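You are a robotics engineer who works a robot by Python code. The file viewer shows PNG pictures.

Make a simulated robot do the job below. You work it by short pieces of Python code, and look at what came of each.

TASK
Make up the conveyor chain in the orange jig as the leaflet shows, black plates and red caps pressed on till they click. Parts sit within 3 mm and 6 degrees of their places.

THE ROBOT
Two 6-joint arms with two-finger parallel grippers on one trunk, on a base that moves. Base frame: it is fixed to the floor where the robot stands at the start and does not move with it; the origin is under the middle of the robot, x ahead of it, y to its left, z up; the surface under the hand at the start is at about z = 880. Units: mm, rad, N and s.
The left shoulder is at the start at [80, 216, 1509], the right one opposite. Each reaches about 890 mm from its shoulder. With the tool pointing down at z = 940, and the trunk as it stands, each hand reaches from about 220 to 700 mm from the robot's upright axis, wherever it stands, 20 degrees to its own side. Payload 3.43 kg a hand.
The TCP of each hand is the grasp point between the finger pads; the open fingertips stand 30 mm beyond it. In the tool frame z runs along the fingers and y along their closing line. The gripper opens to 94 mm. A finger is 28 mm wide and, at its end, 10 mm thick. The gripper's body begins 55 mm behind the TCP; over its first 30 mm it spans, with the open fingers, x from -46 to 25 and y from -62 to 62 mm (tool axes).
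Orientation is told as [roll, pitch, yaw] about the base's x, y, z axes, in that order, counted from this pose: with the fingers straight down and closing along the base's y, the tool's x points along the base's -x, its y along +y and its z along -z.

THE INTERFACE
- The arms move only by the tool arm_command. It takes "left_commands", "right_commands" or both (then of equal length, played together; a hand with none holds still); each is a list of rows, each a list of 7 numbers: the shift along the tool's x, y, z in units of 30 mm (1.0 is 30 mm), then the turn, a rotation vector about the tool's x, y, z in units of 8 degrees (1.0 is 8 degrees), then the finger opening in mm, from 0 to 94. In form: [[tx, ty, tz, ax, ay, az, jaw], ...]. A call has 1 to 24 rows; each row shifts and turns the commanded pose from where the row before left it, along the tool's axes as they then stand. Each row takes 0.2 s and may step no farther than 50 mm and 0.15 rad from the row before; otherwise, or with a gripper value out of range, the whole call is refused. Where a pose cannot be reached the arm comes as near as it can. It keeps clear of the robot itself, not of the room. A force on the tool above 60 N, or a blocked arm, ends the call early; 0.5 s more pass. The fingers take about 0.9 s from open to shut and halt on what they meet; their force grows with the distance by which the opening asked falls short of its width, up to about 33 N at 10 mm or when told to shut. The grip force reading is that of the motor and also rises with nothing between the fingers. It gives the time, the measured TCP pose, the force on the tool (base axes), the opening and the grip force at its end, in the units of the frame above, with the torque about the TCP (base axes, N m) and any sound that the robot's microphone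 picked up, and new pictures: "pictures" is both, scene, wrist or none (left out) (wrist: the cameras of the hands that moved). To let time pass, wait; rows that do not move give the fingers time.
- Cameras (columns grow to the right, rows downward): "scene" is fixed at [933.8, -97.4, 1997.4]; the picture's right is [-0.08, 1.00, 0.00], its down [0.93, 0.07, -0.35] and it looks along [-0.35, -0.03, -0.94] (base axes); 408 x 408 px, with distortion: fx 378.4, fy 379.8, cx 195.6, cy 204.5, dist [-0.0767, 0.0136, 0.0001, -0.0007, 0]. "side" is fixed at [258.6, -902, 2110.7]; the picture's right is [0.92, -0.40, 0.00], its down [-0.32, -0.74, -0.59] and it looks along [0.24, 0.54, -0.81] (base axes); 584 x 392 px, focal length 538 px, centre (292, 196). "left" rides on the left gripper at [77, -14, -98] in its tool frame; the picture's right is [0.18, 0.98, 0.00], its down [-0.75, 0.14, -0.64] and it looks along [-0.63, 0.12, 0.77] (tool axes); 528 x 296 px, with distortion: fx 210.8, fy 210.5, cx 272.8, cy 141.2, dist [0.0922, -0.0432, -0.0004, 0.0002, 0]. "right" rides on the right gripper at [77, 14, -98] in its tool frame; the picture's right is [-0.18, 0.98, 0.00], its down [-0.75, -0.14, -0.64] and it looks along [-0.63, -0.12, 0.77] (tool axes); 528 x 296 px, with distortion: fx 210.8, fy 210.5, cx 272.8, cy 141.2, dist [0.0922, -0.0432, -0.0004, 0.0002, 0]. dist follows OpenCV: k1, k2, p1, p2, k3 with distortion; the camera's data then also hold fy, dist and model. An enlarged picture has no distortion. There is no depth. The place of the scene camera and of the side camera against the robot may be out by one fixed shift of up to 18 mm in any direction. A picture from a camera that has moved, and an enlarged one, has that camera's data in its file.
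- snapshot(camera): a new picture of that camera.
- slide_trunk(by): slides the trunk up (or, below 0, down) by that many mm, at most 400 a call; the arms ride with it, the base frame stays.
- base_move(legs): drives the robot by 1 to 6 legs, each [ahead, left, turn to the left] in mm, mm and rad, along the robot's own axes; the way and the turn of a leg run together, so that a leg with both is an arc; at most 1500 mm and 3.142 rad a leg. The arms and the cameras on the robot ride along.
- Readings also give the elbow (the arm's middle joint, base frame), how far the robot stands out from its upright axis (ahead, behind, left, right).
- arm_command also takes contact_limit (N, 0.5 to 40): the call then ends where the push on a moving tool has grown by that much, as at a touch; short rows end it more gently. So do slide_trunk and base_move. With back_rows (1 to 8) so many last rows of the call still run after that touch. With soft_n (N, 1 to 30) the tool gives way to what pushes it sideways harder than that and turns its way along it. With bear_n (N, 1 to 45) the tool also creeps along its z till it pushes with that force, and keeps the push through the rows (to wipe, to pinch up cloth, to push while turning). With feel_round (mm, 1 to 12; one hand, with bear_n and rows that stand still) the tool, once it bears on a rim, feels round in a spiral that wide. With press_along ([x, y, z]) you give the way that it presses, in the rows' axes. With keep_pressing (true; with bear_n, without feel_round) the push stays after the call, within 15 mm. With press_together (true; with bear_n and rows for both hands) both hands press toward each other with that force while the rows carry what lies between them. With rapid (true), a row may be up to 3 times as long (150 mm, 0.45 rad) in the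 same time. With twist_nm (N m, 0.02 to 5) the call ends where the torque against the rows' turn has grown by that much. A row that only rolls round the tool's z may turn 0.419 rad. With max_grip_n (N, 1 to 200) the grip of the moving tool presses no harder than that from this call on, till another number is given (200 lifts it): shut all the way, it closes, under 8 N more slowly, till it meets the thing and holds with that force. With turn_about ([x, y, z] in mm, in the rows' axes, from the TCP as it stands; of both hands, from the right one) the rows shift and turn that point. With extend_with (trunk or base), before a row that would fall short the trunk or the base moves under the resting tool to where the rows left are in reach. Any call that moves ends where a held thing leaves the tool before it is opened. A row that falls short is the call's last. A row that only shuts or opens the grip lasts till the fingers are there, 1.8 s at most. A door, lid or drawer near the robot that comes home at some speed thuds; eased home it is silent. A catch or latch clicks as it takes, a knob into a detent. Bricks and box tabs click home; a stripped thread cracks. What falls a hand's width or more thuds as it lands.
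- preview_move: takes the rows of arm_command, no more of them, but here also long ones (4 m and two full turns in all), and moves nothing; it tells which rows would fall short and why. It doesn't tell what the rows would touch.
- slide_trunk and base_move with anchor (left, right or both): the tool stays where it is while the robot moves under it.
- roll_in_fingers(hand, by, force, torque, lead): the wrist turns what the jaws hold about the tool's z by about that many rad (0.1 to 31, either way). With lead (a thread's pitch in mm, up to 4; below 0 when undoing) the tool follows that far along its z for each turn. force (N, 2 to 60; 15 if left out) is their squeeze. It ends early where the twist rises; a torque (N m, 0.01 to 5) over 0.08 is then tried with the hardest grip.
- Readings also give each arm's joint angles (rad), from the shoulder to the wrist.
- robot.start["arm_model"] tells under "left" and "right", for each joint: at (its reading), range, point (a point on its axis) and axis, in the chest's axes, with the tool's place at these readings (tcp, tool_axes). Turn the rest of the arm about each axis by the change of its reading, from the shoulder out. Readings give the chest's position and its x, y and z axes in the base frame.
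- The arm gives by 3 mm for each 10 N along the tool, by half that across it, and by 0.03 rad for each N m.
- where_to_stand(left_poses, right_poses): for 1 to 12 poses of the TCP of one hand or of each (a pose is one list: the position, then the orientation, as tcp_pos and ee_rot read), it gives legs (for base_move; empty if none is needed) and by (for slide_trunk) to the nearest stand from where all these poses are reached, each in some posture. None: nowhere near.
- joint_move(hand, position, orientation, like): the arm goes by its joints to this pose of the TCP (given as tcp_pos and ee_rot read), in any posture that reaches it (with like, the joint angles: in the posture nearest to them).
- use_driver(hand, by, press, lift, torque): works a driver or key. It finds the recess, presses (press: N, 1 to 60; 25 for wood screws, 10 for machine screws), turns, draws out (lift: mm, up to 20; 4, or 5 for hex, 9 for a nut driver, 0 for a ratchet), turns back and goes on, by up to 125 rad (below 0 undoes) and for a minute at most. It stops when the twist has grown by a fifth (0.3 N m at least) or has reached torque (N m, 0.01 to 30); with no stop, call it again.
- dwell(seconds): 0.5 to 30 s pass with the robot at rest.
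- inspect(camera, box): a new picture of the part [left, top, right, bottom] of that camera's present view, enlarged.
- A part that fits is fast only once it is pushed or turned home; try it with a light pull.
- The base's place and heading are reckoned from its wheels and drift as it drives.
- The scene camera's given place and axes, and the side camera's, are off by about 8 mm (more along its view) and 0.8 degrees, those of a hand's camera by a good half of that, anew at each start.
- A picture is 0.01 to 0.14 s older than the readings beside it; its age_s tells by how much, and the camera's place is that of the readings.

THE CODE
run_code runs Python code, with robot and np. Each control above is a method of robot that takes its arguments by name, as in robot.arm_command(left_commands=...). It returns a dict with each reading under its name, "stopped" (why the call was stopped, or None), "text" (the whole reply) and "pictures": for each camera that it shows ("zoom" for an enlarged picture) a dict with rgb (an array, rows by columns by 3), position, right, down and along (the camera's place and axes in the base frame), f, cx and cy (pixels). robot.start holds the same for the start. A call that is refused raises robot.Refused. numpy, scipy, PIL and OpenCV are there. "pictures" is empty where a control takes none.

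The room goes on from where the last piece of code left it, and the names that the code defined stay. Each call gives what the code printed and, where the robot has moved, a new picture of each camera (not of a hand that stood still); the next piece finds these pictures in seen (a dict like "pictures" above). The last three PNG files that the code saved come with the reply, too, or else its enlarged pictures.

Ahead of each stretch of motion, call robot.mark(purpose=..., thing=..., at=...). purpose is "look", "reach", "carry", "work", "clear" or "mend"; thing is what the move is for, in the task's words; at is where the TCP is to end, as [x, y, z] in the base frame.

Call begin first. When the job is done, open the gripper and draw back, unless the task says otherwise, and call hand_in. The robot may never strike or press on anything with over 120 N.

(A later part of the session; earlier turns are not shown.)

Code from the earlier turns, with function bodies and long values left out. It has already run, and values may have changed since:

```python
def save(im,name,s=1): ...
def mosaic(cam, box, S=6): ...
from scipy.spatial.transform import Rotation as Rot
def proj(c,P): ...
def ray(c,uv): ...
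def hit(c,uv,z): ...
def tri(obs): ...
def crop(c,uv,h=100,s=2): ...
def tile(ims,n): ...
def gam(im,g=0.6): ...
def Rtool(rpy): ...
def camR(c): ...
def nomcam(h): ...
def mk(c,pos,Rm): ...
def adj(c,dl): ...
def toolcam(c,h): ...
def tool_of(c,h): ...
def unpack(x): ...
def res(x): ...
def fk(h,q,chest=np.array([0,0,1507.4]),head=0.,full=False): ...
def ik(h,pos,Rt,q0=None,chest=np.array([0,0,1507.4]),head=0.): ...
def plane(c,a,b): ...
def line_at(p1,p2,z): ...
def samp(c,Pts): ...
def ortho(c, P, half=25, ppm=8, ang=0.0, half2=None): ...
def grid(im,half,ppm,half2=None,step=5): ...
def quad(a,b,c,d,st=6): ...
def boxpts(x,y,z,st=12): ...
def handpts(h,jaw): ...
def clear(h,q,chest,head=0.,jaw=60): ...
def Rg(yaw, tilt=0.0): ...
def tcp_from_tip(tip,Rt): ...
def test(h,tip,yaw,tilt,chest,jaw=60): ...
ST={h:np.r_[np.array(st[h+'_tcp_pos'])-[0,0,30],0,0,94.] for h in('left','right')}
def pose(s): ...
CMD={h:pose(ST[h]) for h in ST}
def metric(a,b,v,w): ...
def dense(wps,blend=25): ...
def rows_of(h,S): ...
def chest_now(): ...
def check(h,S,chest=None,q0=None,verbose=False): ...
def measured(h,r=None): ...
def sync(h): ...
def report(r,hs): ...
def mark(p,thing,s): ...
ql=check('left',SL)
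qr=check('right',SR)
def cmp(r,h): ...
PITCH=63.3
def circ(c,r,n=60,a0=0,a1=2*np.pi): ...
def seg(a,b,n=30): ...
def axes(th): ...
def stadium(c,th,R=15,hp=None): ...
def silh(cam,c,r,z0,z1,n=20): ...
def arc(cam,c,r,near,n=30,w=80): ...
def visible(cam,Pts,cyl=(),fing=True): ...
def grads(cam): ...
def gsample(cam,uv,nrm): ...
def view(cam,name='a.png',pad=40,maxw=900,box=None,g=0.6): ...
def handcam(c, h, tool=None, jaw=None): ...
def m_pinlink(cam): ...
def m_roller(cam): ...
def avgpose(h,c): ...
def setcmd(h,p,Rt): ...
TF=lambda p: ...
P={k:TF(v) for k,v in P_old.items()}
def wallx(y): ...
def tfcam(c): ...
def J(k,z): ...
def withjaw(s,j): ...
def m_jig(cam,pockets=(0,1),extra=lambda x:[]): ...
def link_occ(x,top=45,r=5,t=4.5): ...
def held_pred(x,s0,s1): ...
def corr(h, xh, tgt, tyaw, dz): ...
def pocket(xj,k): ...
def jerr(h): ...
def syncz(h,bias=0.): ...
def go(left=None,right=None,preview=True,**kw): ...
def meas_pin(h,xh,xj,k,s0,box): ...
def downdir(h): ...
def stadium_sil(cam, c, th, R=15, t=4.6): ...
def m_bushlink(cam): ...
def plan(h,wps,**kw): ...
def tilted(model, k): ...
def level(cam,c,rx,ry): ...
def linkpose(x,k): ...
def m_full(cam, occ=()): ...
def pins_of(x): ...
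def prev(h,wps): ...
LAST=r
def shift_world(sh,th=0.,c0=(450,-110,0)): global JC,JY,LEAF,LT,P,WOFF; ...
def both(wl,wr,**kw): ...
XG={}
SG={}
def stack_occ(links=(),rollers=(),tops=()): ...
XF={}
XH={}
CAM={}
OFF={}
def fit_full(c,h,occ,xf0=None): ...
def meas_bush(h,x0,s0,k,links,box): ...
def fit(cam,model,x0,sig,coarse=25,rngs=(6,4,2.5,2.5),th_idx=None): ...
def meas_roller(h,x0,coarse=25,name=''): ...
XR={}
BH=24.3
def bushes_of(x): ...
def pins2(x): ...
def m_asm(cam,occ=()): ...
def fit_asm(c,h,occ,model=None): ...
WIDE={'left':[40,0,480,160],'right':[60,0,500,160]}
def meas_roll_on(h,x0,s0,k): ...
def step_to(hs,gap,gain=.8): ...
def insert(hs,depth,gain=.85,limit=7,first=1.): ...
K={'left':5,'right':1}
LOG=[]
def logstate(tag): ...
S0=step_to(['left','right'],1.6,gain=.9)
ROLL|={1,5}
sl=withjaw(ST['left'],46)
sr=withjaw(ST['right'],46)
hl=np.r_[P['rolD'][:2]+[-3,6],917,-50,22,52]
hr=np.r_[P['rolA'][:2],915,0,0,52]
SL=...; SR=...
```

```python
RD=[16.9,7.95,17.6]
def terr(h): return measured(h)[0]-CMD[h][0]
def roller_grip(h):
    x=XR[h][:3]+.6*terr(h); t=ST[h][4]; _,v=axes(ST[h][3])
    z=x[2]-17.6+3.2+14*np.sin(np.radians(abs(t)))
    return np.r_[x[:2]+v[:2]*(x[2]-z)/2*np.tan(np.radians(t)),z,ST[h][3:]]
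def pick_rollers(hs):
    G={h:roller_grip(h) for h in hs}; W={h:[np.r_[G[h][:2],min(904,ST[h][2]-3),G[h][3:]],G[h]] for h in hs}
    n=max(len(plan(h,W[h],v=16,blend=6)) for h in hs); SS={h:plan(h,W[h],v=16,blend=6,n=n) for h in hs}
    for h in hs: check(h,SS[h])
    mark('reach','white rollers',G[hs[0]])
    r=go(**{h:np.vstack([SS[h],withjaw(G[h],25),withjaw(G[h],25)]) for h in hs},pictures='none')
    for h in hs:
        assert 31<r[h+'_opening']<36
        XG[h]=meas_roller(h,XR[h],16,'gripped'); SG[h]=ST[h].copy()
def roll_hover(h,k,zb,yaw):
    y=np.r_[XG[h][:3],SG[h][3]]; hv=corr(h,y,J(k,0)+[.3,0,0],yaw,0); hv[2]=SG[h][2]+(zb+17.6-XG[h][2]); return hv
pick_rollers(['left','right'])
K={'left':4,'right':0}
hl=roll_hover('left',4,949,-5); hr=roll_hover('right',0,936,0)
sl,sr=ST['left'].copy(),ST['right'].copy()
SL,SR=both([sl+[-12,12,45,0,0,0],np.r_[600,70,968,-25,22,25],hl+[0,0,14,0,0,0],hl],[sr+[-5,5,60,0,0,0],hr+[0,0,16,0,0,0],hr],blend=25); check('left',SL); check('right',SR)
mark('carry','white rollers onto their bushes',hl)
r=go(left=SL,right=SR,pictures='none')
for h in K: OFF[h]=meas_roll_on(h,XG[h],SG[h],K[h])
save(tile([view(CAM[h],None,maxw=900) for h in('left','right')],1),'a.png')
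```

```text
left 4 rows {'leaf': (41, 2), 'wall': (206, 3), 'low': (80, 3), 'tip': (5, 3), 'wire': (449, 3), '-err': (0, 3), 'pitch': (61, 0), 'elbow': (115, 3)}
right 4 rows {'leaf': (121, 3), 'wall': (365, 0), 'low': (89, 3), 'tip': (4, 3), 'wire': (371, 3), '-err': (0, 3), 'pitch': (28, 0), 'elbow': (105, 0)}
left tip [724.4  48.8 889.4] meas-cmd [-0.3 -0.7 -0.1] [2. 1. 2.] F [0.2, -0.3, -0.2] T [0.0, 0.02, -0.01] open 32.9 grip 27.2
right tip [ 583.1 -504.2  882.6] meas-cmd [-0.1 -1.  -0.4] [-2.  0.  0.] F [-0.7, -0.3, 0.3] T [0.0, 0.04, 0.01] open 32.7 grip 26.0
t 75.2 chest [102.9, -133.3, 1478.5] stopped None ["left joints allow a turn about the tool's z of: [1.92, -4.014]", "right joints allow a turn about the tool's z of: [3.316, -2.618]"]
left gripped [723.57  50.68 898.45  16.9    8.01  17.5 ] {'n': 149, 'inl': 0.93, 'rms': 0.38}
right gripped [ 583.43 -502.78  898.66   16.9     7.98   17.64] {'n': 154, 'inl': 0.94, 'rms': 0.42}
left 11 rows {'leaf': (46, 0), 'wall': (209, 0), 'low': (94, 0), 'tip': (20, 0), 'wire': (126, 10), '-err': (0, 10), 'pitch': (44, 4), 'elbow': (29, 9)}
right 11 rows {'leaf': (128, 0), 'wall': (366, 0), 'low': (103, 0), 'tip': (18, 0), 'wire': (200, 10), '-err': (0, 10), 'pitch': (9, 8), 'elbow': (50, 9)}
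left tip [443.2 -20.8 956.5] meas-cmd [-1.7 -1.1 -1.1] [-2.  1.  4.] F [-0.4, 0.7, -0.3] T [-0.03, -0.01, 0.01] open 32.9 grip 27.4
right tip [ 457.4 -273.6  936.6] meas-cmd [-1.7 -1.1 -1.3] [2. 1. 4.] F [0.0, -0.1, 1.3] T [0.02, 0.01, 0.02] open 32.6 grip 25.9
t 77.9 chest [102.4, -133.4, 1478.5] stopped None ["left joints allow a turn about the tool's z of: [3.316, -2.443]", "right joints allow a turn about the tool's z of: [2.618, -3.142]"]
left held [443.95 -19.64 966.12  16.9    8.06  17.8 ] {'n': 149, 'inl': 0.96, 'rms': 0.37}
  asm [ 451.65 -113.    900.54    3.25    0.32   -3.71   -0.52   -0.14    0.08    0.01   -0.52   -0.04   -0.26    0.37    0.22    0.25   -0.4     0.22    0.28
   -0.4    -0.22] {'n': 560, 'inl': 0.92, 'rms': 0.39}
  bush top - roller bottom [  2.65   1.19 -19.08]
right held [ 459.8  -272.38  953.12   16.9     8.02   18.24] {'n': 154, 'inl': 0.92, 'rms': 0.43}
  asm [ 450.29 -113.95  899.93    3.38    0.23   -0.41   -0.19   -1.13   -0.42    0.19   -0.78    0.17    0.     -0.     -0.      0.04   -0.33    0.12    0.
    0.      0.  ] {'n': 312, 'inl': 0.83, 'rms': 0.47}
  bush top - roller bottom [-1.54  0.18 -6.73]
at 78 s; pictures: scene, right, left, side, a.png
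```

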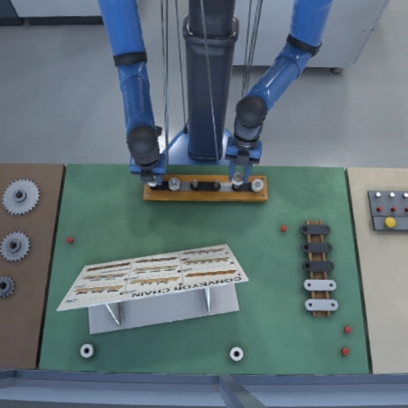

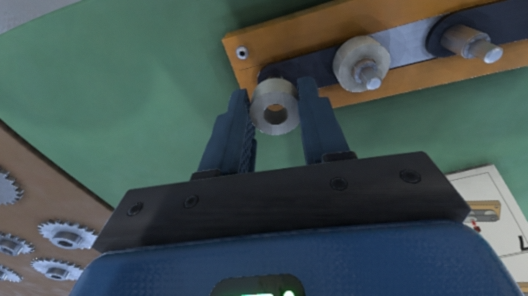

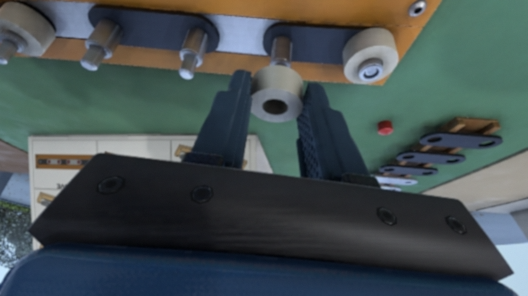

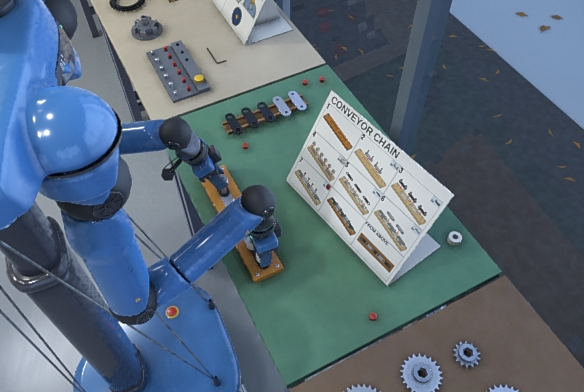

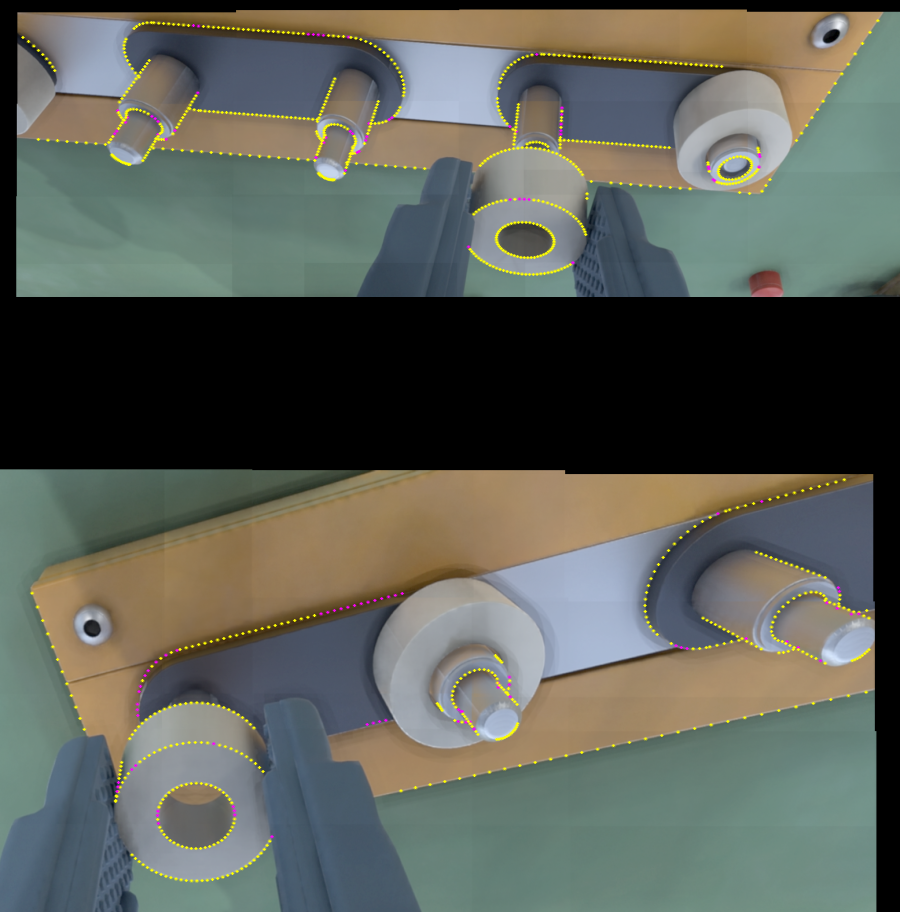

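```python
def stadium_far(cam,c,th,R=14.85):
    out=[]; cc=np.asarray(c,float); u,v=axes(th)
    for Pt,Tg in stadium(c,th,R):
        s=np.clip((Pt-cc)@u,-PITCH/2,PITCH/2); n=Pt-cc-s[:,None]*u
        face=((cam['position']-Pt)[:,:2]*n[:,:2]).sum(1)/R
        Q=Pt.copy(); Q[face>3,2]-=2000; out.append((Q,Tg))
    return out
_vis=visible
def visible(cam,Pts,cyl=(),fing=True):
    ok=Pts[:,2]>800; o=np.zeros(len(Pts),bool); o[ok]=_vis(cam,Pts[ok],cyl,fing); return o
def m_asm(cam,occ=()):
    masks={}
    def m(x):
        c=np.array(x[:3]); u,v=axes(x[3]); cv=[]; cyl=list(occ); W=39.8
        if not masks:
            masks['side']=np.sign((cam['position']-c)@v); masks['both']=abs((cam['position']-c)@v)<W-3; masks['ends']=[s for s in(1,-1) if s*(cam['position']-c)@u<185]
        side=masks['side']
        cv+=[seg(c-u*185-side*v*W,c+u*185-side*v*W,90)]
        if masks['both']: cv+=[seg(c-u*185+side*v*W,c+u*185+side*v*W,90)]
        for s in masks['ends']: cv+=[seg(c+s*u*189.4-v*38,c+s*u*189.4+v*38,24)]
        for s in(1,-1):
            for t in(1,-1): cv+=[seg(c+s*u*177+t*v*15.58,c+s*u*187+t*v*15.58,10)]
        bs,lk=bushes_of(x); pn=pins2(x)
        for j,l in enumerate(lk):
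            st_=stadium(l[:3],l[3],14.85)
            if j not in masks: masks[j]=[q[0][:,2]>0 for q in stadium_far(cam,l[:3],l[3])]
            cv+=[(a[k],b[k]) for (a,b),k in zip(st_,masks[j])]
        for k,p in enumerate(bs):
            lo=19 if k in ROLL else 2
            cv+=silh(cam,p,7.48,p[2]+lo,p[2]+BH-1.5,5 if k in ROLL else 14)+[arc(cam,p+[0,0,BH-.6],7.45,False,20,70),circ(p+[0,0,BH],4.88,30)]
            if k not in ROLL: cv+=[arc(cam,p,7.48,True,16,60)]
            cyl.append((p[0],p[1],6.8,p[2],p[2]+BH-.6))
            if k in ROLL: cyl.append((p[0],p[1],18.2,p[2]-1,p[2]+18.2))
        for p in pn:
            cv+=silh(cam,p,4.44,p[2]+31,p[2]+42,10)+[arc(cam,p+[0,0,44],3.24,False,14,50)]; cyl.append((p[0],p[1],3.9,p[2],p[2]+43))
        return cv,cyl
    return tilted(m,4)
SA=np.r_[9,9,9,5,2,2,[.25,.2,.3]*5]
RS=[9,9,9,.02,.1,.03]
def meas_roll_on(h,x0,s0,k):
    c=handcam(mosaic(h,WIDE[h],S=4),h,CMD[h]); y,d=held_pred(XG[h],SG[h],ST[h])
    xh,i=fit(c,m_roller(c),np.r_[y[:3],RD],RS,coarse=8); print(h,'held',xh[:3],i,'vs grip',xh[:3]-y[:3])
    if np.abs(xh[:3]-y[:3]).max()<1: xh[:3]=(xh[:3]+y[:3])/2
    xf,i=fit_asm(c,h,[(xh[0],xh[1],17.8,xh[2]-18.2,xh[2]+.5)]); print('  asm',xf[:15],i)
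    b=bushes_of(xf)[0][k]; Rm=Rot.from_rotvec([xf[4]/1000,xf[5]/1000,0]).as_matrix()
    off=(b+[0,0,BH]-xf[:3])-Rm.T@(xh[:3]-[0,0,RD[2]]-xf[:3]); print('  bush top - roller bottom',off,'track err',terr(h))
    XF[h]=xf; XH[h]=xh; CAM[h]=c; return off
def step_to(hs,gap,gain=1.,decay=0.):
    S0={h:ST[h].copy() for h in hs}; SS={}
    n=max(2,int(max(-OFF[h][2] for h in hs)/7)+1)
    for h in hs:
        o=OFF[h]; e_=ST[h]+[gain*o[0],gain*o[1],o[2]+gap,gain*o[3] if len(o)>3 else 0,0,0]; e_[:2]+=decay*terr(h)[:2]
        S=np.linspace(ST[h],e_,n+1)[1:]; S[:,:2]=e_[:2]; S[:,3]=e_[3]; SS[h]=S
    go(**SS,pictures='none'); return S0
for h in K: OFF[h]=meas_roll_on(h,XG[h],SG[h],K[h])
S0=step_to(['left','right'],2.5,decay=.5)
for h in K: OFF[h]=meas_roll_on(h,XH[h],S0[h],K[h])
save(tile([view(CAM[h],None,maxw=750) for h in('left','right')],2),'a.png')
```

```text
left held [443.59 -19.65 966.37] {'n': 149, 'inl': 0.94, 'rms': 0.4} vs grip [ 0.33 -0.01 -0.23]
  asm [ 451.59 -112.98  900.47    3.26    0.75   -4.98   -0.      0.     -0.     -0.05   -0.37   -0.09   -0.25    0.45    0.18] {'n': 496, 'inl': 0.83, 'rms': 0.4}
  bush top - roller bottom [  3.09   1.21 -19.49] track err [-1.69 -1.12 -1.14]
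right held [ 459.44 -272.29  953.63] {'n': 154, 'inl': 0.88, 'rms': 0.54} vs grip [0.07 0.04 0.03]
  asm [ 449.94 -113.94  899.99    3.58    0.44   -2.73   -0.16   -0.23    0.76    0.04   -0.29   -0.3    -0.     -0.      0.  ] {'n': 268, 'inl': 0.84, 'rms': 0.5}
  bush top - roller bottom [ 0.52  0.26 -7.17] track err [-1.71 -1.09 -1.29]
left tip [445.8 -18.6 940.4] meas-cmd [-1.3  0.4 -0.3] [-2.  1.  4.] F [-0.1, 0.2, 0.0] T [0.01, -0.02, -0.02] open 32.9 grip 27.4
right tip [ 457.7 -274.   934.6] meas-cmd [-1.1 -1.2  1.4] [ 2. -1.  4.] F [0.2, 0.5, -0.9] T [0.03, 0.01, 0.01] open 32.6 grip 25.5
t 78.9 chest [101.4, -134.2, 1478.2] stopped None ["left joints allow a turn about the tool's z of: [3.316, -2.618]", "right joints allow a turn about the tool's z of: [2.618, -3.142]"]
left held [445.77 -19.   949.42] {'n': 149, 'inl': 0.94, 'rms': 0.42} vs grip [ 0.28 -0.01 -0.19]
  asm [ 449.94 -114.39  900.18    3.31    0.09   -4.97   -0.      0.      0.     -0.08   -0.32   -0.07   -0.21    0.52    0.19] {'n': 449, 'inl': 0.83, 'rms': 0.43}
  bush top - roller bottom [-0.72 -0.78 -2.84] track err [-1.33  0.43 -0.25]
right held [ 459.11 -272.58  948.96] {'n': 154, 'inl': 0.88, 'rms': 0.56} vs grip [0.07 0.03 0.03]
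  asm [ 450.26 -114.36  897.91    3.56    1.09   -2.37   -0.16   -0.32    0.54    0.01   -0.28   -0.29    0.      0.     -0.  ] {'n': 253, 'inl': 0.83, 'rms': 0.48}
  bush top - roller bottom [ 0.91  0.09 -4.68] track err [-1.08 -1.21  1.38]
at 79 s; pictures: scene, left, side, a.png
```

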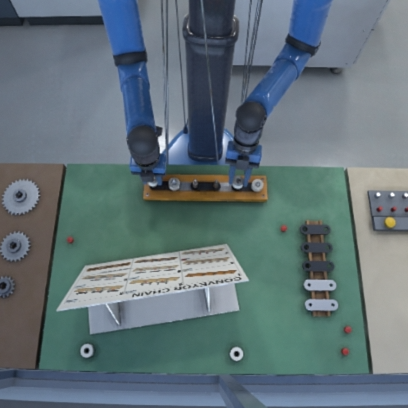

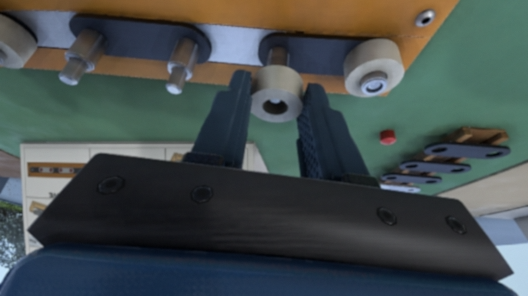

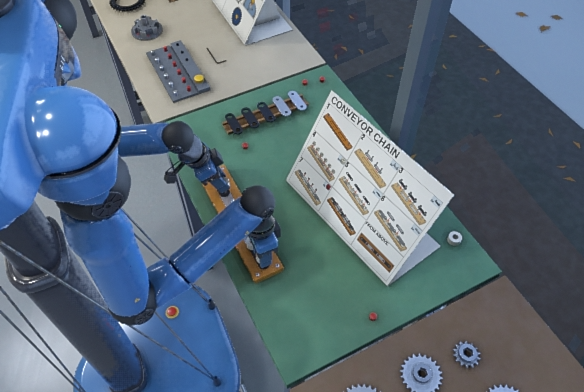

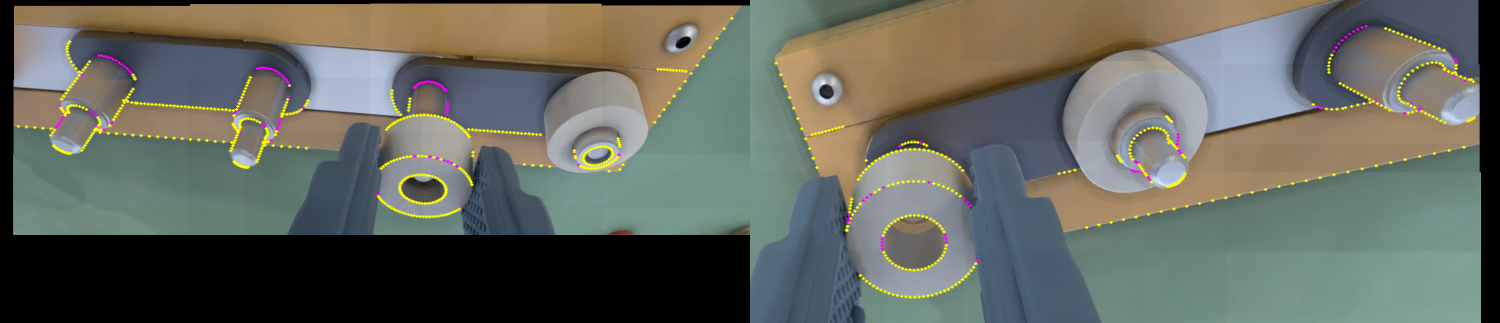

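```python
OFF['right'][0]=0.7
r=insert(['left','right'],BH+0.3,gain=.9,limit=6)
save(tile([gam(mosaic(h,[180,20,380,150],S=3)['rgb']) for h in('left','right')],2),'a.png')
```

```text
left tip [446.6 -19.4 933.7] meas-cmd [ 0.1  0.3 20.5] [-2.  1.  4.] F [0.0, -0.2, 0.8] T [-0.01, 0.02, 0.01] open 32.9 grip 27.7
right tip [ 456.9 -273.8  927.5] meas-cmd [-2.5 -1.1 23.6] [ 2. -1.  4.] F [0.9, -0.1, -1.3] T [0.01, -0.04, -0.01] open 32.6 grip 25.6
t 80.5 chest [101.3, -134.2, 1478.1] stopped stopped in row 6 (left hand): the force on the tool changed by as much as was asked; the commanded pose now lies on the row's line, as far along as the tool got ["left joints allow a turn about the tool's z of: [3.316, -2.618]", "right joints allow a turn about the tool's z of: [2.618, -3.142]", "stopped in row 6 (left hand): the force on the tool changed by as much as was asked; the commanded pose now lies on the row's line, as far along as the tool got"]
below target top: {'left': np.float64(4.1), 'right': np.float64(1.0)}
at 81 s; pictures: scene, right, left, side, a.png
```

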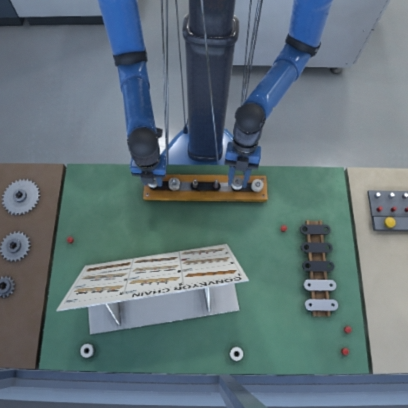

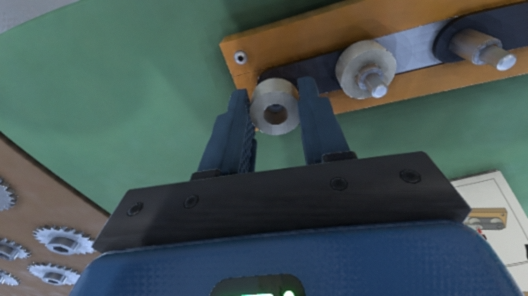

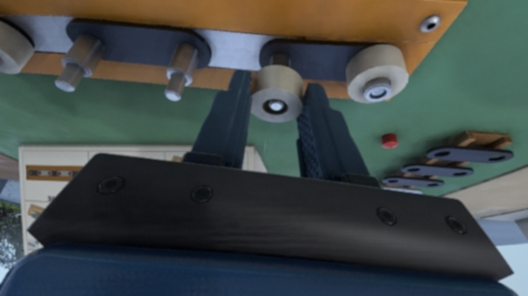

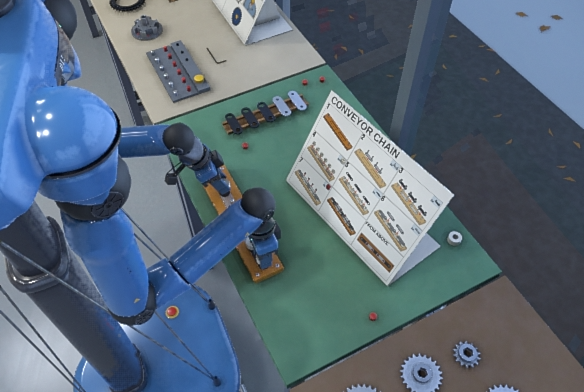

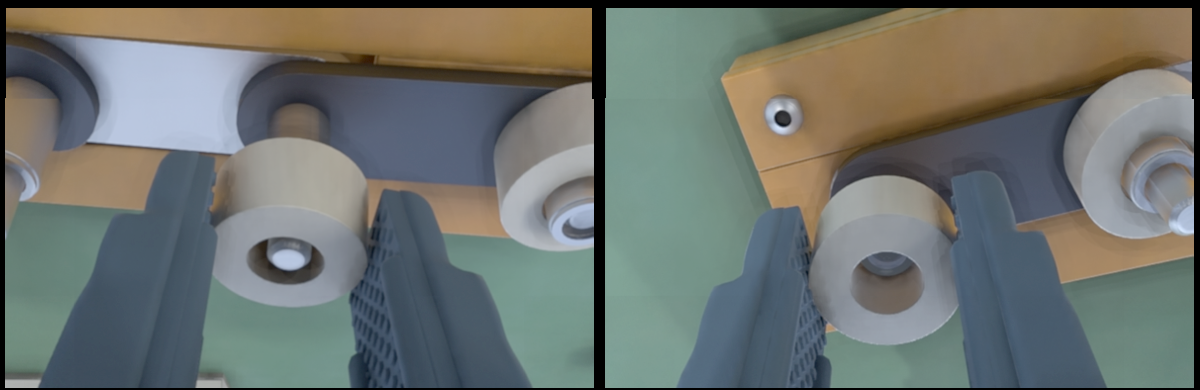

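```python
def m_roller_t(cam): return tilted(m_roller(cam),6)
ims=[]
for h in K:
    c=handcam(mosaic(h,WIDE[h],S=4),h,CMD[h]); y,d=held_pred(XG[h],SG[h],ST[h])
    xh,i=fit(c,m_roller_t(c),np.r_[y[:3],RD,0,0],[9,9,9,.02,.1,.03,300,300],coarse=12,rngs=(12,8,5,3,2.5)); print(h,xh,i,xh[:3]-y[:3])
    xf,i=fit_asm(c,h,[(xh[0],xh[1],18.8,xh[2]-19.2,xh[2]+1.5)]); b=bushes_of(xf)[0][K[h]]
    Rm=Rot.from_rotvec([xh[6]/1000,xh[7]/1000,0]).as_matrix(); bot=xh[:3]+Rm@[0,0,-17.6]
    print('  bush top - bottom centre',b+[0,0,BH]-bot,i); OFF[h]=b+[0,0,BH]-bot; XH[h]=xh
    uv=proj(c,xh[:3])[0]; ims.append(view(c,None,maxw=600,box=[uv[0]-170,uv[1]-200,uv[0]+170,uv[1]+110]))
save(tile(ims,2),'a.png')
```

```text
left [445.05 -19.74 942.56  16.9    8.04  17.6    4.61   6.69] {'n': 147, 'inl': 0.96, 'rms': 0.38} [ 0.2  -0.04 -0.09]
  bush top - bottom centre [-0.98  0.52  2.66] {'n': 430, 'inl': 0.81, 'rms': 0.43}
right [ 459.74 -272.52  943.37   16.9     8.03   17.6     5.05   15.87] {'n': 154, 'inl': 0.93, 'rms': 0.4} [0.07 0.01 0.16]
  bush top - bottom centre [0.7  0.05 2.61] {'n': 222, 'inl': 0.85, 'rms': 0.45}
at 81 s; pictures: a.png
```

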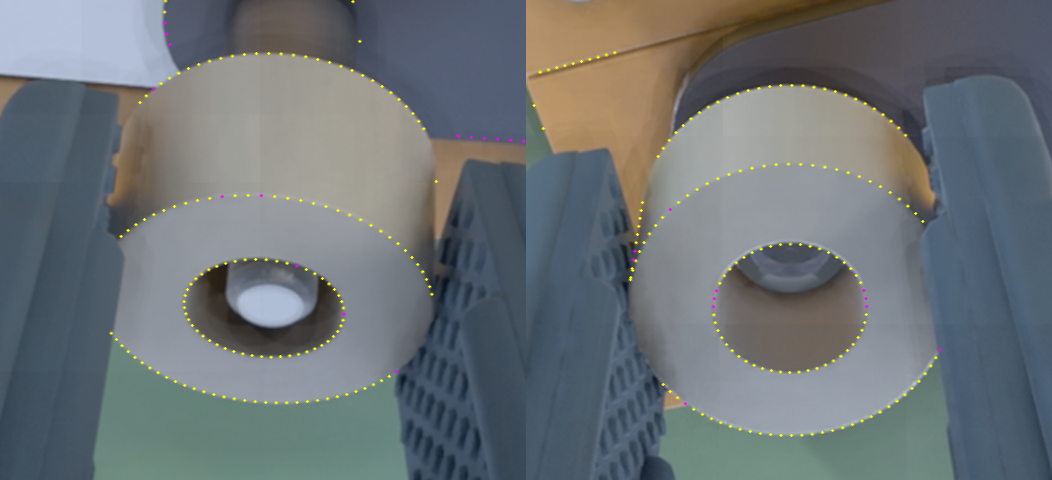

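```python
SS={}
for h in K:
    o=OFF[h]; s1=ST[h]+[.6*o[0],.6*o[1],-1,0,0,0]; s2=s1.copy(); s2[2]=ST[h][2]+o[2]-BH-0.3; SS[h]=np.linspace(s1,s2,7)
r=go(**SS,contact_limit=8,pictures='none')
if r['stopped']: syncz('left'); syncz('right')
print({h:ST[h][2]-SS[h][-1][2] for h in K})
save(tile([gam(mosaic(h,[180,20,380,150],S=2.5)['rgb']) for h in('left','right')],2),'a.png')
```

```text
left tip [446.3 -19.2 912.3] meas-cmd [0.4 0.2 0.5] [-2.  1.  4.] F [-1.3, 0.1, -0.2] T [-0.04, -0.03, 0.0] open 32.9 grip 27.6
right tip [ 459.4 -272.6  907.1] meas-cmd [-0.4  0.2  1.6] [ 0. -1.  4.] F [-0.8, -0.3, 6.8] T [-0.07, 0.04, 0.02] open 32.6 grip 25.9
t 82.4 chest [100.9, -134.2, 1478.3] stopped None ["left joints allow a turn about the tool's z of: [3.316, -2.443]", "right joints allow a turn about the tool's z of: [2.618, -3.142]"]
{'left': np.float64(0.0), 'right': np.float64(0.0)}
at 82 s; pictures: scene, right, left, side, a.png
```

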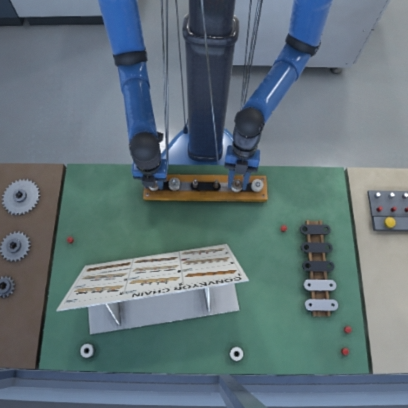

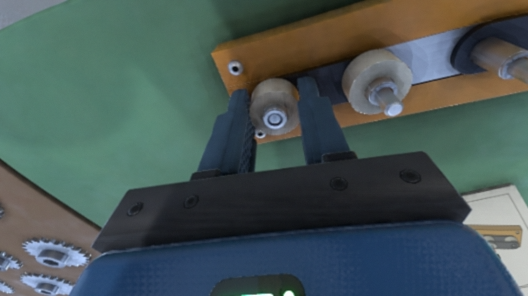

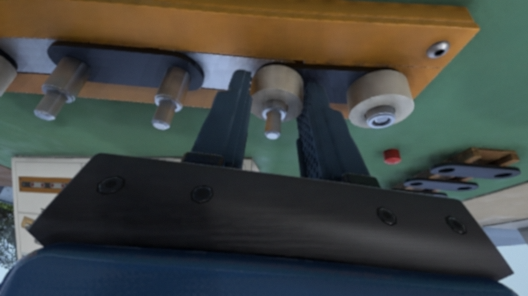

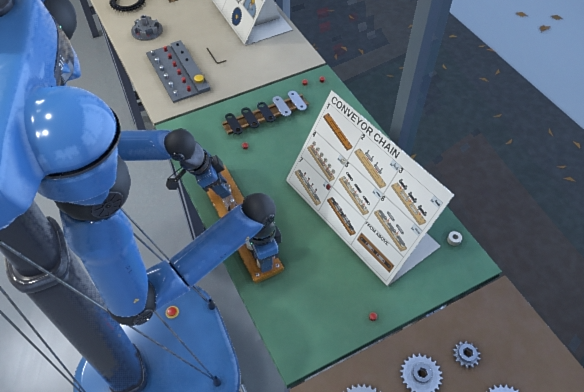

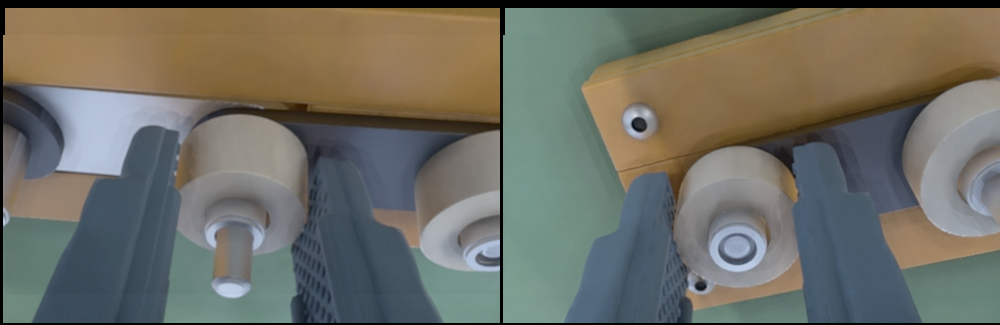

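```python
ROLL|={0,4}
def wallx(y): return 1010.3+(y+526)*(-0.0648)
print(P['rolE'],P['rolF'],P['leafTR'],P['leafTL'])
for sy in(-134,-165,-195):
  for tz in(-150,-190):
    chest=np.array([203,sy,1508.+tz]); out=[]
    for h,nm,opts in(('right','rolE',[(y,t) for y in(50,60,70) for t in(30,36)]),('left','rolF',[(y,t) for y in(-40,-50) for t in(26,32)])):
        for yaw,t in opts:
            e_,q,c=test(h,np.r_[P[nm][:2],883.5+14*np.sin(np.radians(t))],yaw,t,chest,46)
            if e_<.5 and q[3]>.35: out.append(f"{nm[-1]}{yaw}/{t}:leaf{c['leaf']:.0f} wall{c['wall']:.0f} el{q[3]:.2f}")
    print(sy,tz,' | '.join(out))
save(np.zeros((8,8,3)),'a.png')
```

```text
[ 949.14 -398.81  899.22] [924.46   2.63 899.22] [ 866.64 -409.99 1144.48] [ 769.57   -3.49 1144.48]
-134 -150 E50/30:leaf18 wall21 el0.73 | E50/36:leaf31 wall21 el0.76 | E60/30:leaf26 wall12 el0.44 | E60/36:leaf41 wall17 el0.45 | F-40/26:leaf39 wall19 el1.10 | F-40/32:leaf51 wall20 el1.17 | F-50/26:leaf49 wall10 el1.02 | F-50/32:leaf64 wall15 el1.07
-134 -190 E50/30:leaf15 wall21 el0.88 | E50/36:leaf28 wall21 el0.91 | E60/30:leaf23 wall12 el0.69 | E60/36:leaf36 wall17 el0.70 | F-40/26:leaf41 wall19 el1.20 | F-40/32:leaf53 wall20 el1.27 | F-50/26:leaf51 wall10 el1.12 | F-50/32:leaf65 wall15 el1.18
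-165 -150 E50/30:leaf20 wall21 el0.79 | E50/36:leaf33 wall21 el0.83 | E60/30:leaf29 wall12 el0.57 | E60/36:leaf43 wall17 el0.58 | F-40/26:leaf33 wall19 el1.10 | F-40/32:leaf47 wall20 el1.16 | F-50/26:leaf43 wall10 el1.01 | F-50/32:leaf57 wall15 el1.06
-165 -190 E50/30:leaf18 wall21 el0.93 | E50/36:leaf30 wall21 el0.97 | E60/30:leaf26 wall12 el0.76 | E60/36:leaf40 wall17 el0.78 | E70/30:leaf33 wall4 el0.49 | E70/36:leaf48 wall8 el0.46 | F-40/26:leaf35 wall19 el1.20 | F-40/32:leaf48 wall20 el1.26 | F-50/26:leaf44 wall10 el1.12 | F-50/32:leaf59 wall15 el1.17
-195 -150 E50/30:leaf22 wall21 el0.83 | E50/36:leaf35 wall21 el0.88 | E60/30:leaf31 wall12 el0.64 | E60/36:leaf45 wall17 el0.66 | F-40/26:leaf28 wall19 el1.09 | F-40/32:leaf41 wall20 el1.15 | F-50/26:leaf36 wall10 el0.99 | F-50/32:leaf51 wall15 el1.04
-195 -190 E50/30:leaf20 wall21 el0.97 | E50/36:leaf33 wall21 el1.01 | E60/30:leaf29 wall12 el0.81 | E60/36:leaf43 wall17 el0.84 | E70/30:leaf36 wall4 el0.59 | E70/36:leaf51 wall8 el0.57 | F-40/26:leaf29 wall19 el1.19 | F-40/32:leaf42 wall20 el1.25 | F-50/26:leaf38 wall10 el1.10 | F-50/32:leaf52 wall15 el1.15
at 82 s; pictures: a.png
```

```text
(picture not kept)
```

```python
sl=withjaw(ST['left'],46); sr=withjaw(ST['right'],46)
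DV=np.array([100,0,-120.])
gateL=np.r_[860,75,945,-42,30,46]; gateR=np.r_[895,-475,945,55,36,46]
preL=gateL.copy(); preL[:3]-=DV; preR=gateR.copy(); preR[:3]-=DV
def both(wl,wr,sl=None,sr=None,**kw):
    n=max(len(plan('left',wl,start=sl,**kw)),len(plan('right',wr,start=sr,**kw))); return plan('left',wl,n=n,start=sl,**kw),plan('right',wr,n=n,start=sr,**kw)
SL,SR=both([np.r_[sl[:2],965,sl[3:]],np.r_[600,80,1015,-25,28,46],preL],[np.r_[sr[:2],958,sr[3:]],np.r_[580,-450,995,25,20,46],preR],sl,sr,blend=20)
ql=check('left',SL); qr=check('right',SR)
ch0=chest_now()[0]
for d in([50,0,0],[100,0,0],[100,0,-60],[100,0,-120]):
    d=np.array(d,float); print(d)
    check('left',np.array([preL+np.r_[d,0,0,0]]),ch0+d,ql); check('right',np.array([preR+np.r_[d,0,0,0]]),ch0+d,qr)
def tilt_grip(c,yaw,t,d): _,v=axes(yaw); return np.r_[c[:2]+v[:2]*d,883.5+14*np.sin(np.radians(t)),yaw,t,46]
gF=tilt_grip(P['rolF']+[3,0,0],-42,30,6.5); gE=tilt_grip(P['rolE']+[3,0,0],55,36,7)
hF=gF+[-12,11,24,0,0,0]; hE=gE+[-10,-14,24,0,0,0]
check('left',plan('left',[hF,gF],start=gateL,v=15),ch0+DV,ql); check('right',plan('right',[hE,gE],start=gateR,v=15),ch0+DV,qr)
print(robot.preview_move(left_commands=rows_of('left',SL),right_commands=rows_of('right',SR))['text'])
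for h,k,yaw,t in(('left',3,-35,30),('right',2,30,36)):
    w=np.r_[J(k,962)-[100,0,0],yaw,t,46]; print(h,prev(h,[w+[60,40*(1 if h=='left' else -1),20,0,0,0],w,w-[0,0,50,0,0,0]]))
save(np.zeros((8,8,3)),'a.png')
```

```text
Traceback (most recent call last):
  File "code55", line 5, in <module>
    preL=gateL.copy(); preL[:3]-=DV; preR=gateR.copy(); preR[:3]-=DV
                       ^^^^^^^^^^^^
numpy._core._exceptions._UFuncOutputCastingError: Cannot cast ufunc 'subtract' output from dtype('float64') to dtype('int64') with casting rule 'same_kind'
at 82 s; pictures: none, as the robot has not moved
```

```python
gateL=np.r_[860.,75,945,-42,30,46]; gateR=np.r_[895.,-475,945,55,36,46]
preL=gateL.copy(); preL[:3]-=DV; preR=gateR.copy(); preR[:3]-=DV
def both(wl,wr,sl=None,sr=None,**kw):
    n=max(len(plan('left',wl,start=sl,**kw)),len(plan('right',wr,start=sr,**kw))); return plan('left',wl,n=n,start=sl,**kw),plan('right',wr,n=n,start=sr,**kw)
SL,SR=both([np.r_[sl[:2],965,sl[3:]],np.r_[600,80,1015,-25,28,46],preL],[np.r_[sr[:2],958,sr[3:]],np.r_[580,-450,995,25,20,46],preR],sl,sr,blend=20)
ql=check('left',SL); qr=check('right',SR)
ch0=chest_now()[0]
for d in([50,0,0],[100,0,0],[100,0,-60],[100,0,-120]):
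    d=np.array(d,float); print(d)
    check('left',np.array([preL+np.r_[d,0,0,0]]),ch0+d,ql); check('right',np.array([preR+np.r_[d,0,0,0]]),ch0+d,qr)
def tilt_grip(c,yaw,t,d): _,v=axes(yaw); return np.r_[c[:2]+v[:2]*d,883.5+14*np.sin(np.radians(t)),yaw,t,46]
gF=tilt_grip(P['rolF']+[3,0,0],-42,30,6.5); gE=tilt_grip(P['rolE']+[3,0,0],55,36,7)
hF=gF+[-12,11,24,0,0,0]; hE=gE+[-10,-14,24,0,0,0]
check('left',plan('left',[hF,gF],start=gateL,v=15),ch0+DV,ql); check('right',plan('right',[hE,gE],start=gateR,v=15),ch0+DV,qr)
print(robot.preview_move(left_commands=rows_of('left',SL),right_commands=rows_of('right',SR))['text'])
for h,k,yaw,t in(('left',3,-35,30),('right',2,30,36)):
    w=np.r_[J(k,962)-[100,0,0],yaw,t,46]; print(h,prev(h,[w+[60,40*(1 if h=='left' else -1),20,0,0,0],w,w-[0,0,50,0,0,0]]))
save(np.zeros((8,8,3)),'a.png')
```

```text
left 14 rows {'leaf': (55, 13), 'wall': (179, 13), 'low': (115, 0), 'tip': (41, 0), 'wire': (122, 0), '-err': (0, 13), 'pitch': (35, 10), 'elbow': (30, 2)}
right 14 rows {'leaf': (48, 13), 'wall': (179, 13), 'low': (127, 0), 'tip': (42, 0), 'wire': (200, 0), '-err': (0, 13), 'pitch': (10, 1), 'elbow': (46, 3)}
[50.  0.  0.]
left 1 rows {'leaf': (49, 0), 'wall': (129, 0), 'low': (225, 0), 'tip': (179, 0), 'wire': (516, 0), '-err': (0, 0), 'pitch': (36, 0), 'elbow': (102, 0)}
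right 1 rows {'leaf': (27, 0), 'wall': (129, 0), 'low': (222, 0), 'tip': (178, 0), 'wire': (596, 0), '-err': (0, 0), 'pitch': (39, 0), 'elbow': (104, 0)}
[100.   0.   0.]
left 1 rows {'leaf': (58, 0), 'wall': (79, 0), 'low': (225, 0), 'tip': (179, 0), 'wire': (516, 0), '-err': (0, 0), 'pitch': (36, 0), 'elbow': (102, 0)}
right 1 rows {'leaf': (44, 0), 'wall': (79, 0), 'low': (222, 0), 'tip': (178, 0), 'wire': (596, 0), '-err': (0, 0), 'pitch': (39, 0), 'elbow': (104, 0)}
[100.   0. -60.]
left 1 rows {'leaf': (65, 0), 'wall': (79, 0), 'low': (165, 0), 'tip': (119, 0), 'wire': (503, 0), '-err': (0, 0), 'pitch': (36, 0), 'elbow': (102, 0)}
right 1 rows {'leaf': (45, 0), 'wall': (79, 0), 'low': (162, 0), 'tip': (118, 0), 'wire': (588, 0), '-err': (0, 0), 'pitch': (39, 0), 'elbow': (104, 0)}
[ 100.    0. -120.]
left 1 rows {'leaf': (80, 0), 'wall': (79, 0), 'low': (105, 0), 'tip': (59, 0), 'wire': (491, 0), '-err': (0, 0), 'pitch': (36, 0), 'elbow': (102, 0)}
right 1 rows {'leaf': (45, 0), 'wall': (79, 0), 'low': (102, 0), 'tip': (58, 0), 'wire': (580, 0), '-err': (0, 0), 'pitch': (39, 0), 'elbow': (104, 0)}
left 10 rows {'leaf': (46, 9), 'wall': (12, 9), 'low': (63, 9), 'tip': (4, 9), 'wire': (491, 0), '-err': (0, 9), 'pitch': (38, 0), 'elbow': (104, 0)}
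right 10 rows {'leaf': (30, 9), 'wall': (13, 9), 'low': (48, 9), 'tip': (4, 9), 'wire': (581, 0), '-err': (0, 9), 'pitch': (41, 0), 'elbow': (52, 9)}
every row is in reach
left every row is in reach
right right hand would fall short: row 2, 3 (row 2: the arm would meet the robot's body; short by 21.0 mm and 0.0 rad; no clear posture reaches the last pos
at 82 s; pictures: scene, side, a.png
```

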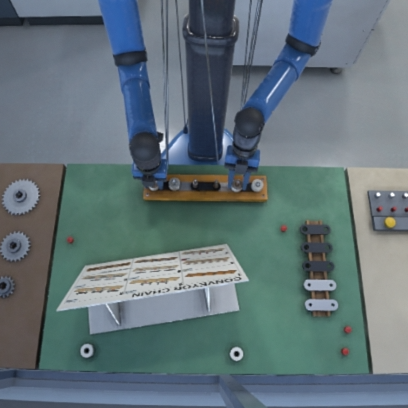

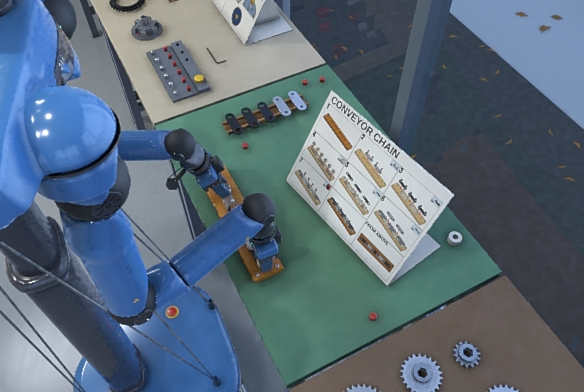

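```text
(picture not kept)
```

```python
for yaw in(0,15,45,55,65,80):
    w=np.r_[J(2,962)-[100,0,0],yaw,36,46]; w[:2]+=axes(yaw)[1][:2]*7
    q,e_=ik('right',*pose(w),LAST['right_joint angles'],ch0)
    print(yaw,q.round(2),round(e_,1),prev('right',[w+[60,-40,20,0,0,0],w,w-[0,0,48,0,0,0],w+[-6,0,0,0,0,0],w+[0,-6,0,0,0,0]]))
save(np.zeros((8,8,3)),'a.png')
```

```text
0 [-1.38 -0.41  0.    2.16 -0.62 -1.61  1.31] 0.0 right hand would fall short: row 2, 3, 4, 5 (row 2: the arm would meet the robot's body; short by 63.0 mm and 0.0 rad; no clear posture reaches the la
15 [-1.32 -0.51  0.    2.22 -0.55 -1.4   1.07] 0.0 right hand would fall short: row 2, 3, 4, 5 (row 2: the arm would meet the robot's body; short by 42.0 mm and 0.0 rad; no clear posture reaches the la
45 [-0.96 -0.63  0.    2.28 -0.12 -1.03  0.2 ] 0.0 every row is in reach
55 [-0.79 -0.63  0.    2.28  0.12 -1.03 -0.2 ] 0.0 every row is in reach
65 [-0.64 -0.61  0.    2.27  0.32 -1.12 -0.56] 0.0 every row is in reach
80 [-0.47 -0.54  0.    2.24  0.51 -1.32 -0.96] 0.0 every row is in reach
at 82 s; pictures: scene, side, a.png
```

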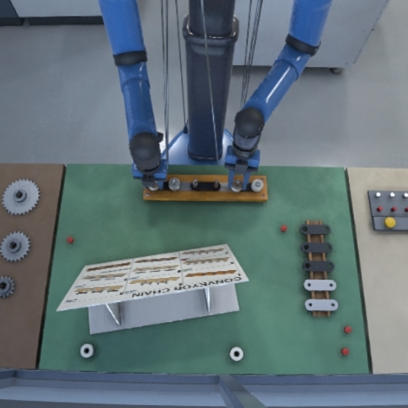

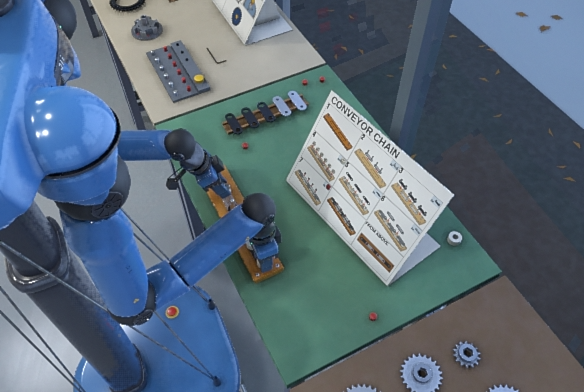

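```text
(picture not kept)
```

```python
gateR=np.r_[895.,-490,945,55,36,46]; preR=gateR.copy(); preR[:3]-=DV
mark('clear','let go of the rollers',sl)
r=go(left=[sl],right=[sr],pictures='none')
SL,SR=both([np.r_[sl[:2],965,sl[3:]],np.r_[600,80,1015,-25,28,46],preL],[np.r_[sr[:2],958,sr[3:]],np.r_[580,-455,995,25,20,46],preR],blend=20)
mark('reach','the two rollers behind the leaflet',gateR)
r=go(left=SL,right=SR,pictures='none')
r=robot.base_move(legs=[[100,0,0]]); LAST=r; print(r['stopped'],r['robot x, y, heading'],r['chest position'],r['left_tcp_pos'],r['right_tcp_pos'])
save(np.zeros((8,8,3)),'a.png')
```

```text
left tip [446.6 -19.2 912. ] meas-cmd [0.7 0.2 0.2] [-2.  1.  4.] F [0.2, -0.1, -0.3] T [-0.06, 0.02, 0.0] open 45.9 grip 0.0
right tip [ 459.5 -272.6  906.8] meas-cmd [-0.3  0.2  1.3] [ 0. -1.  4.] F [0.2, 0.8, 0.2] T [0.0, 0.01, -0.02] open 45.8 grip 0.1
t 83.7 chest [101.7, -134.4, 1478.2] stopped None ["left joints allow a turn about the tool's z of: [3.316, -2.443]", "right joints allow a turn about the tool's z of: [2.618, -3.142]"]
left tip [ 760.6   76.1 1065. ] meas-cmd [0.5 1.1 0. ] [-0. -0.  2.] F [-1.2, 0.2, -0.6] T [0.0, 0.04, 0.02] open 45.9 grip 0.2
right tip [ 795.3 -491.2 1063.8] meas-cmd [ 0.3 -1.4 -1.3] [ 6.  2. -0.] F [-0.1, 0.2, -0.1] T [-0.02, 0.0, 0.0] open 45.8 grip 0.0
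t 87.0 chest [101.4, -134.3, 1478.2] stopped None ["left joints allow a turn about the tool's z of: [2.094, -3.665]", "right joints allow a turn about the tool's z of: [4.189, -1.571]"]
None [200.7, -131.4, -0.006] [204.8, -133.4, 1479.3] [851.5, 86.0, 1089.5] [887.9, -504.4, 1086.4]
at 89 s; pictures: scene, right, left, side, a.png
```

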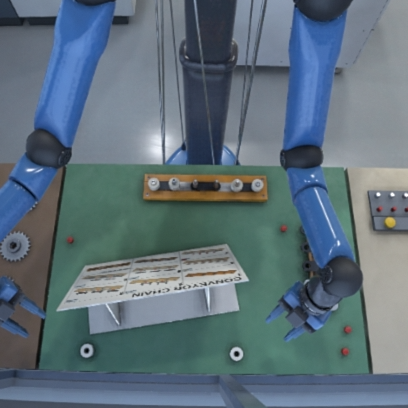

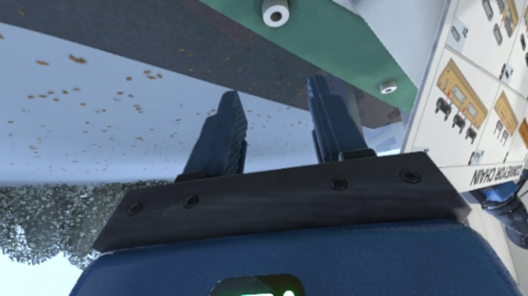

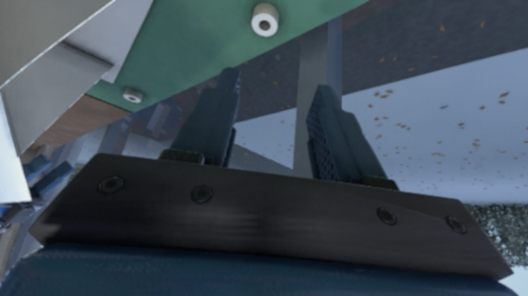

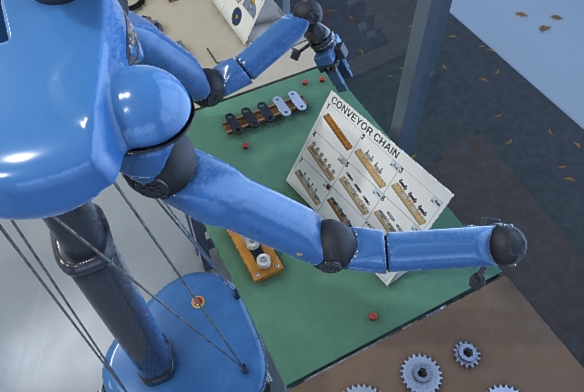

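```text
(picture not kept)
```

```python
r=robot.slide_trunk(by=-120); LAST=r; print(r['stopped'],r['chest position'])
XR={}
for h,nm in(('left','rolF'),('right','rolE')):
    m_=mosaic(h,[150,0,400,140],S=4); setcmd(h,*avgpose(h,m_)); print(ST[h])
    c=handcam(m_,h,CMD[h]); XR[h],i=fit(c,m_roller(c),np.r_[P[nm][:2]+[2,0],897.8,RD],RS,coarse=35); print(XR[h],i,P[nm]); CAM[h]=c
save(tile([view(CAM[h],None,maxw=500,pad=120) for h in('left','right')],2),'a.png')
```

```text
None [202.6, -132.7, 1358.6]
left [848.69  87.29 971.88] [849.   87.1 971.3] [-0.7   0.17 -1.79]
[860.09  77.24 945.62 -41.73  30.    46.  ]
[927.12   0.9  897.44  16.9    7.92  17.6 ] {'n': 170, 'inl': 0.99, 'rms': 0.3} [924.46   2.63 899.22]
right [ 887.75 -504.79  967.94] [ 888.6 -504.7  968.8] [-1.61 -0.39  2.22]
[ 898.22 -490.16  944.16   55.18   36.     46.  ]
[ 951.66 -402.31  896.41   16.9     7.93   17.6 ] {'n': 190, 'inl': 0.99, 'rms': 0.29} [ 949.14 -398.81  899.22]
at 91 s; pictures: scene, right, left, side, a.png
```

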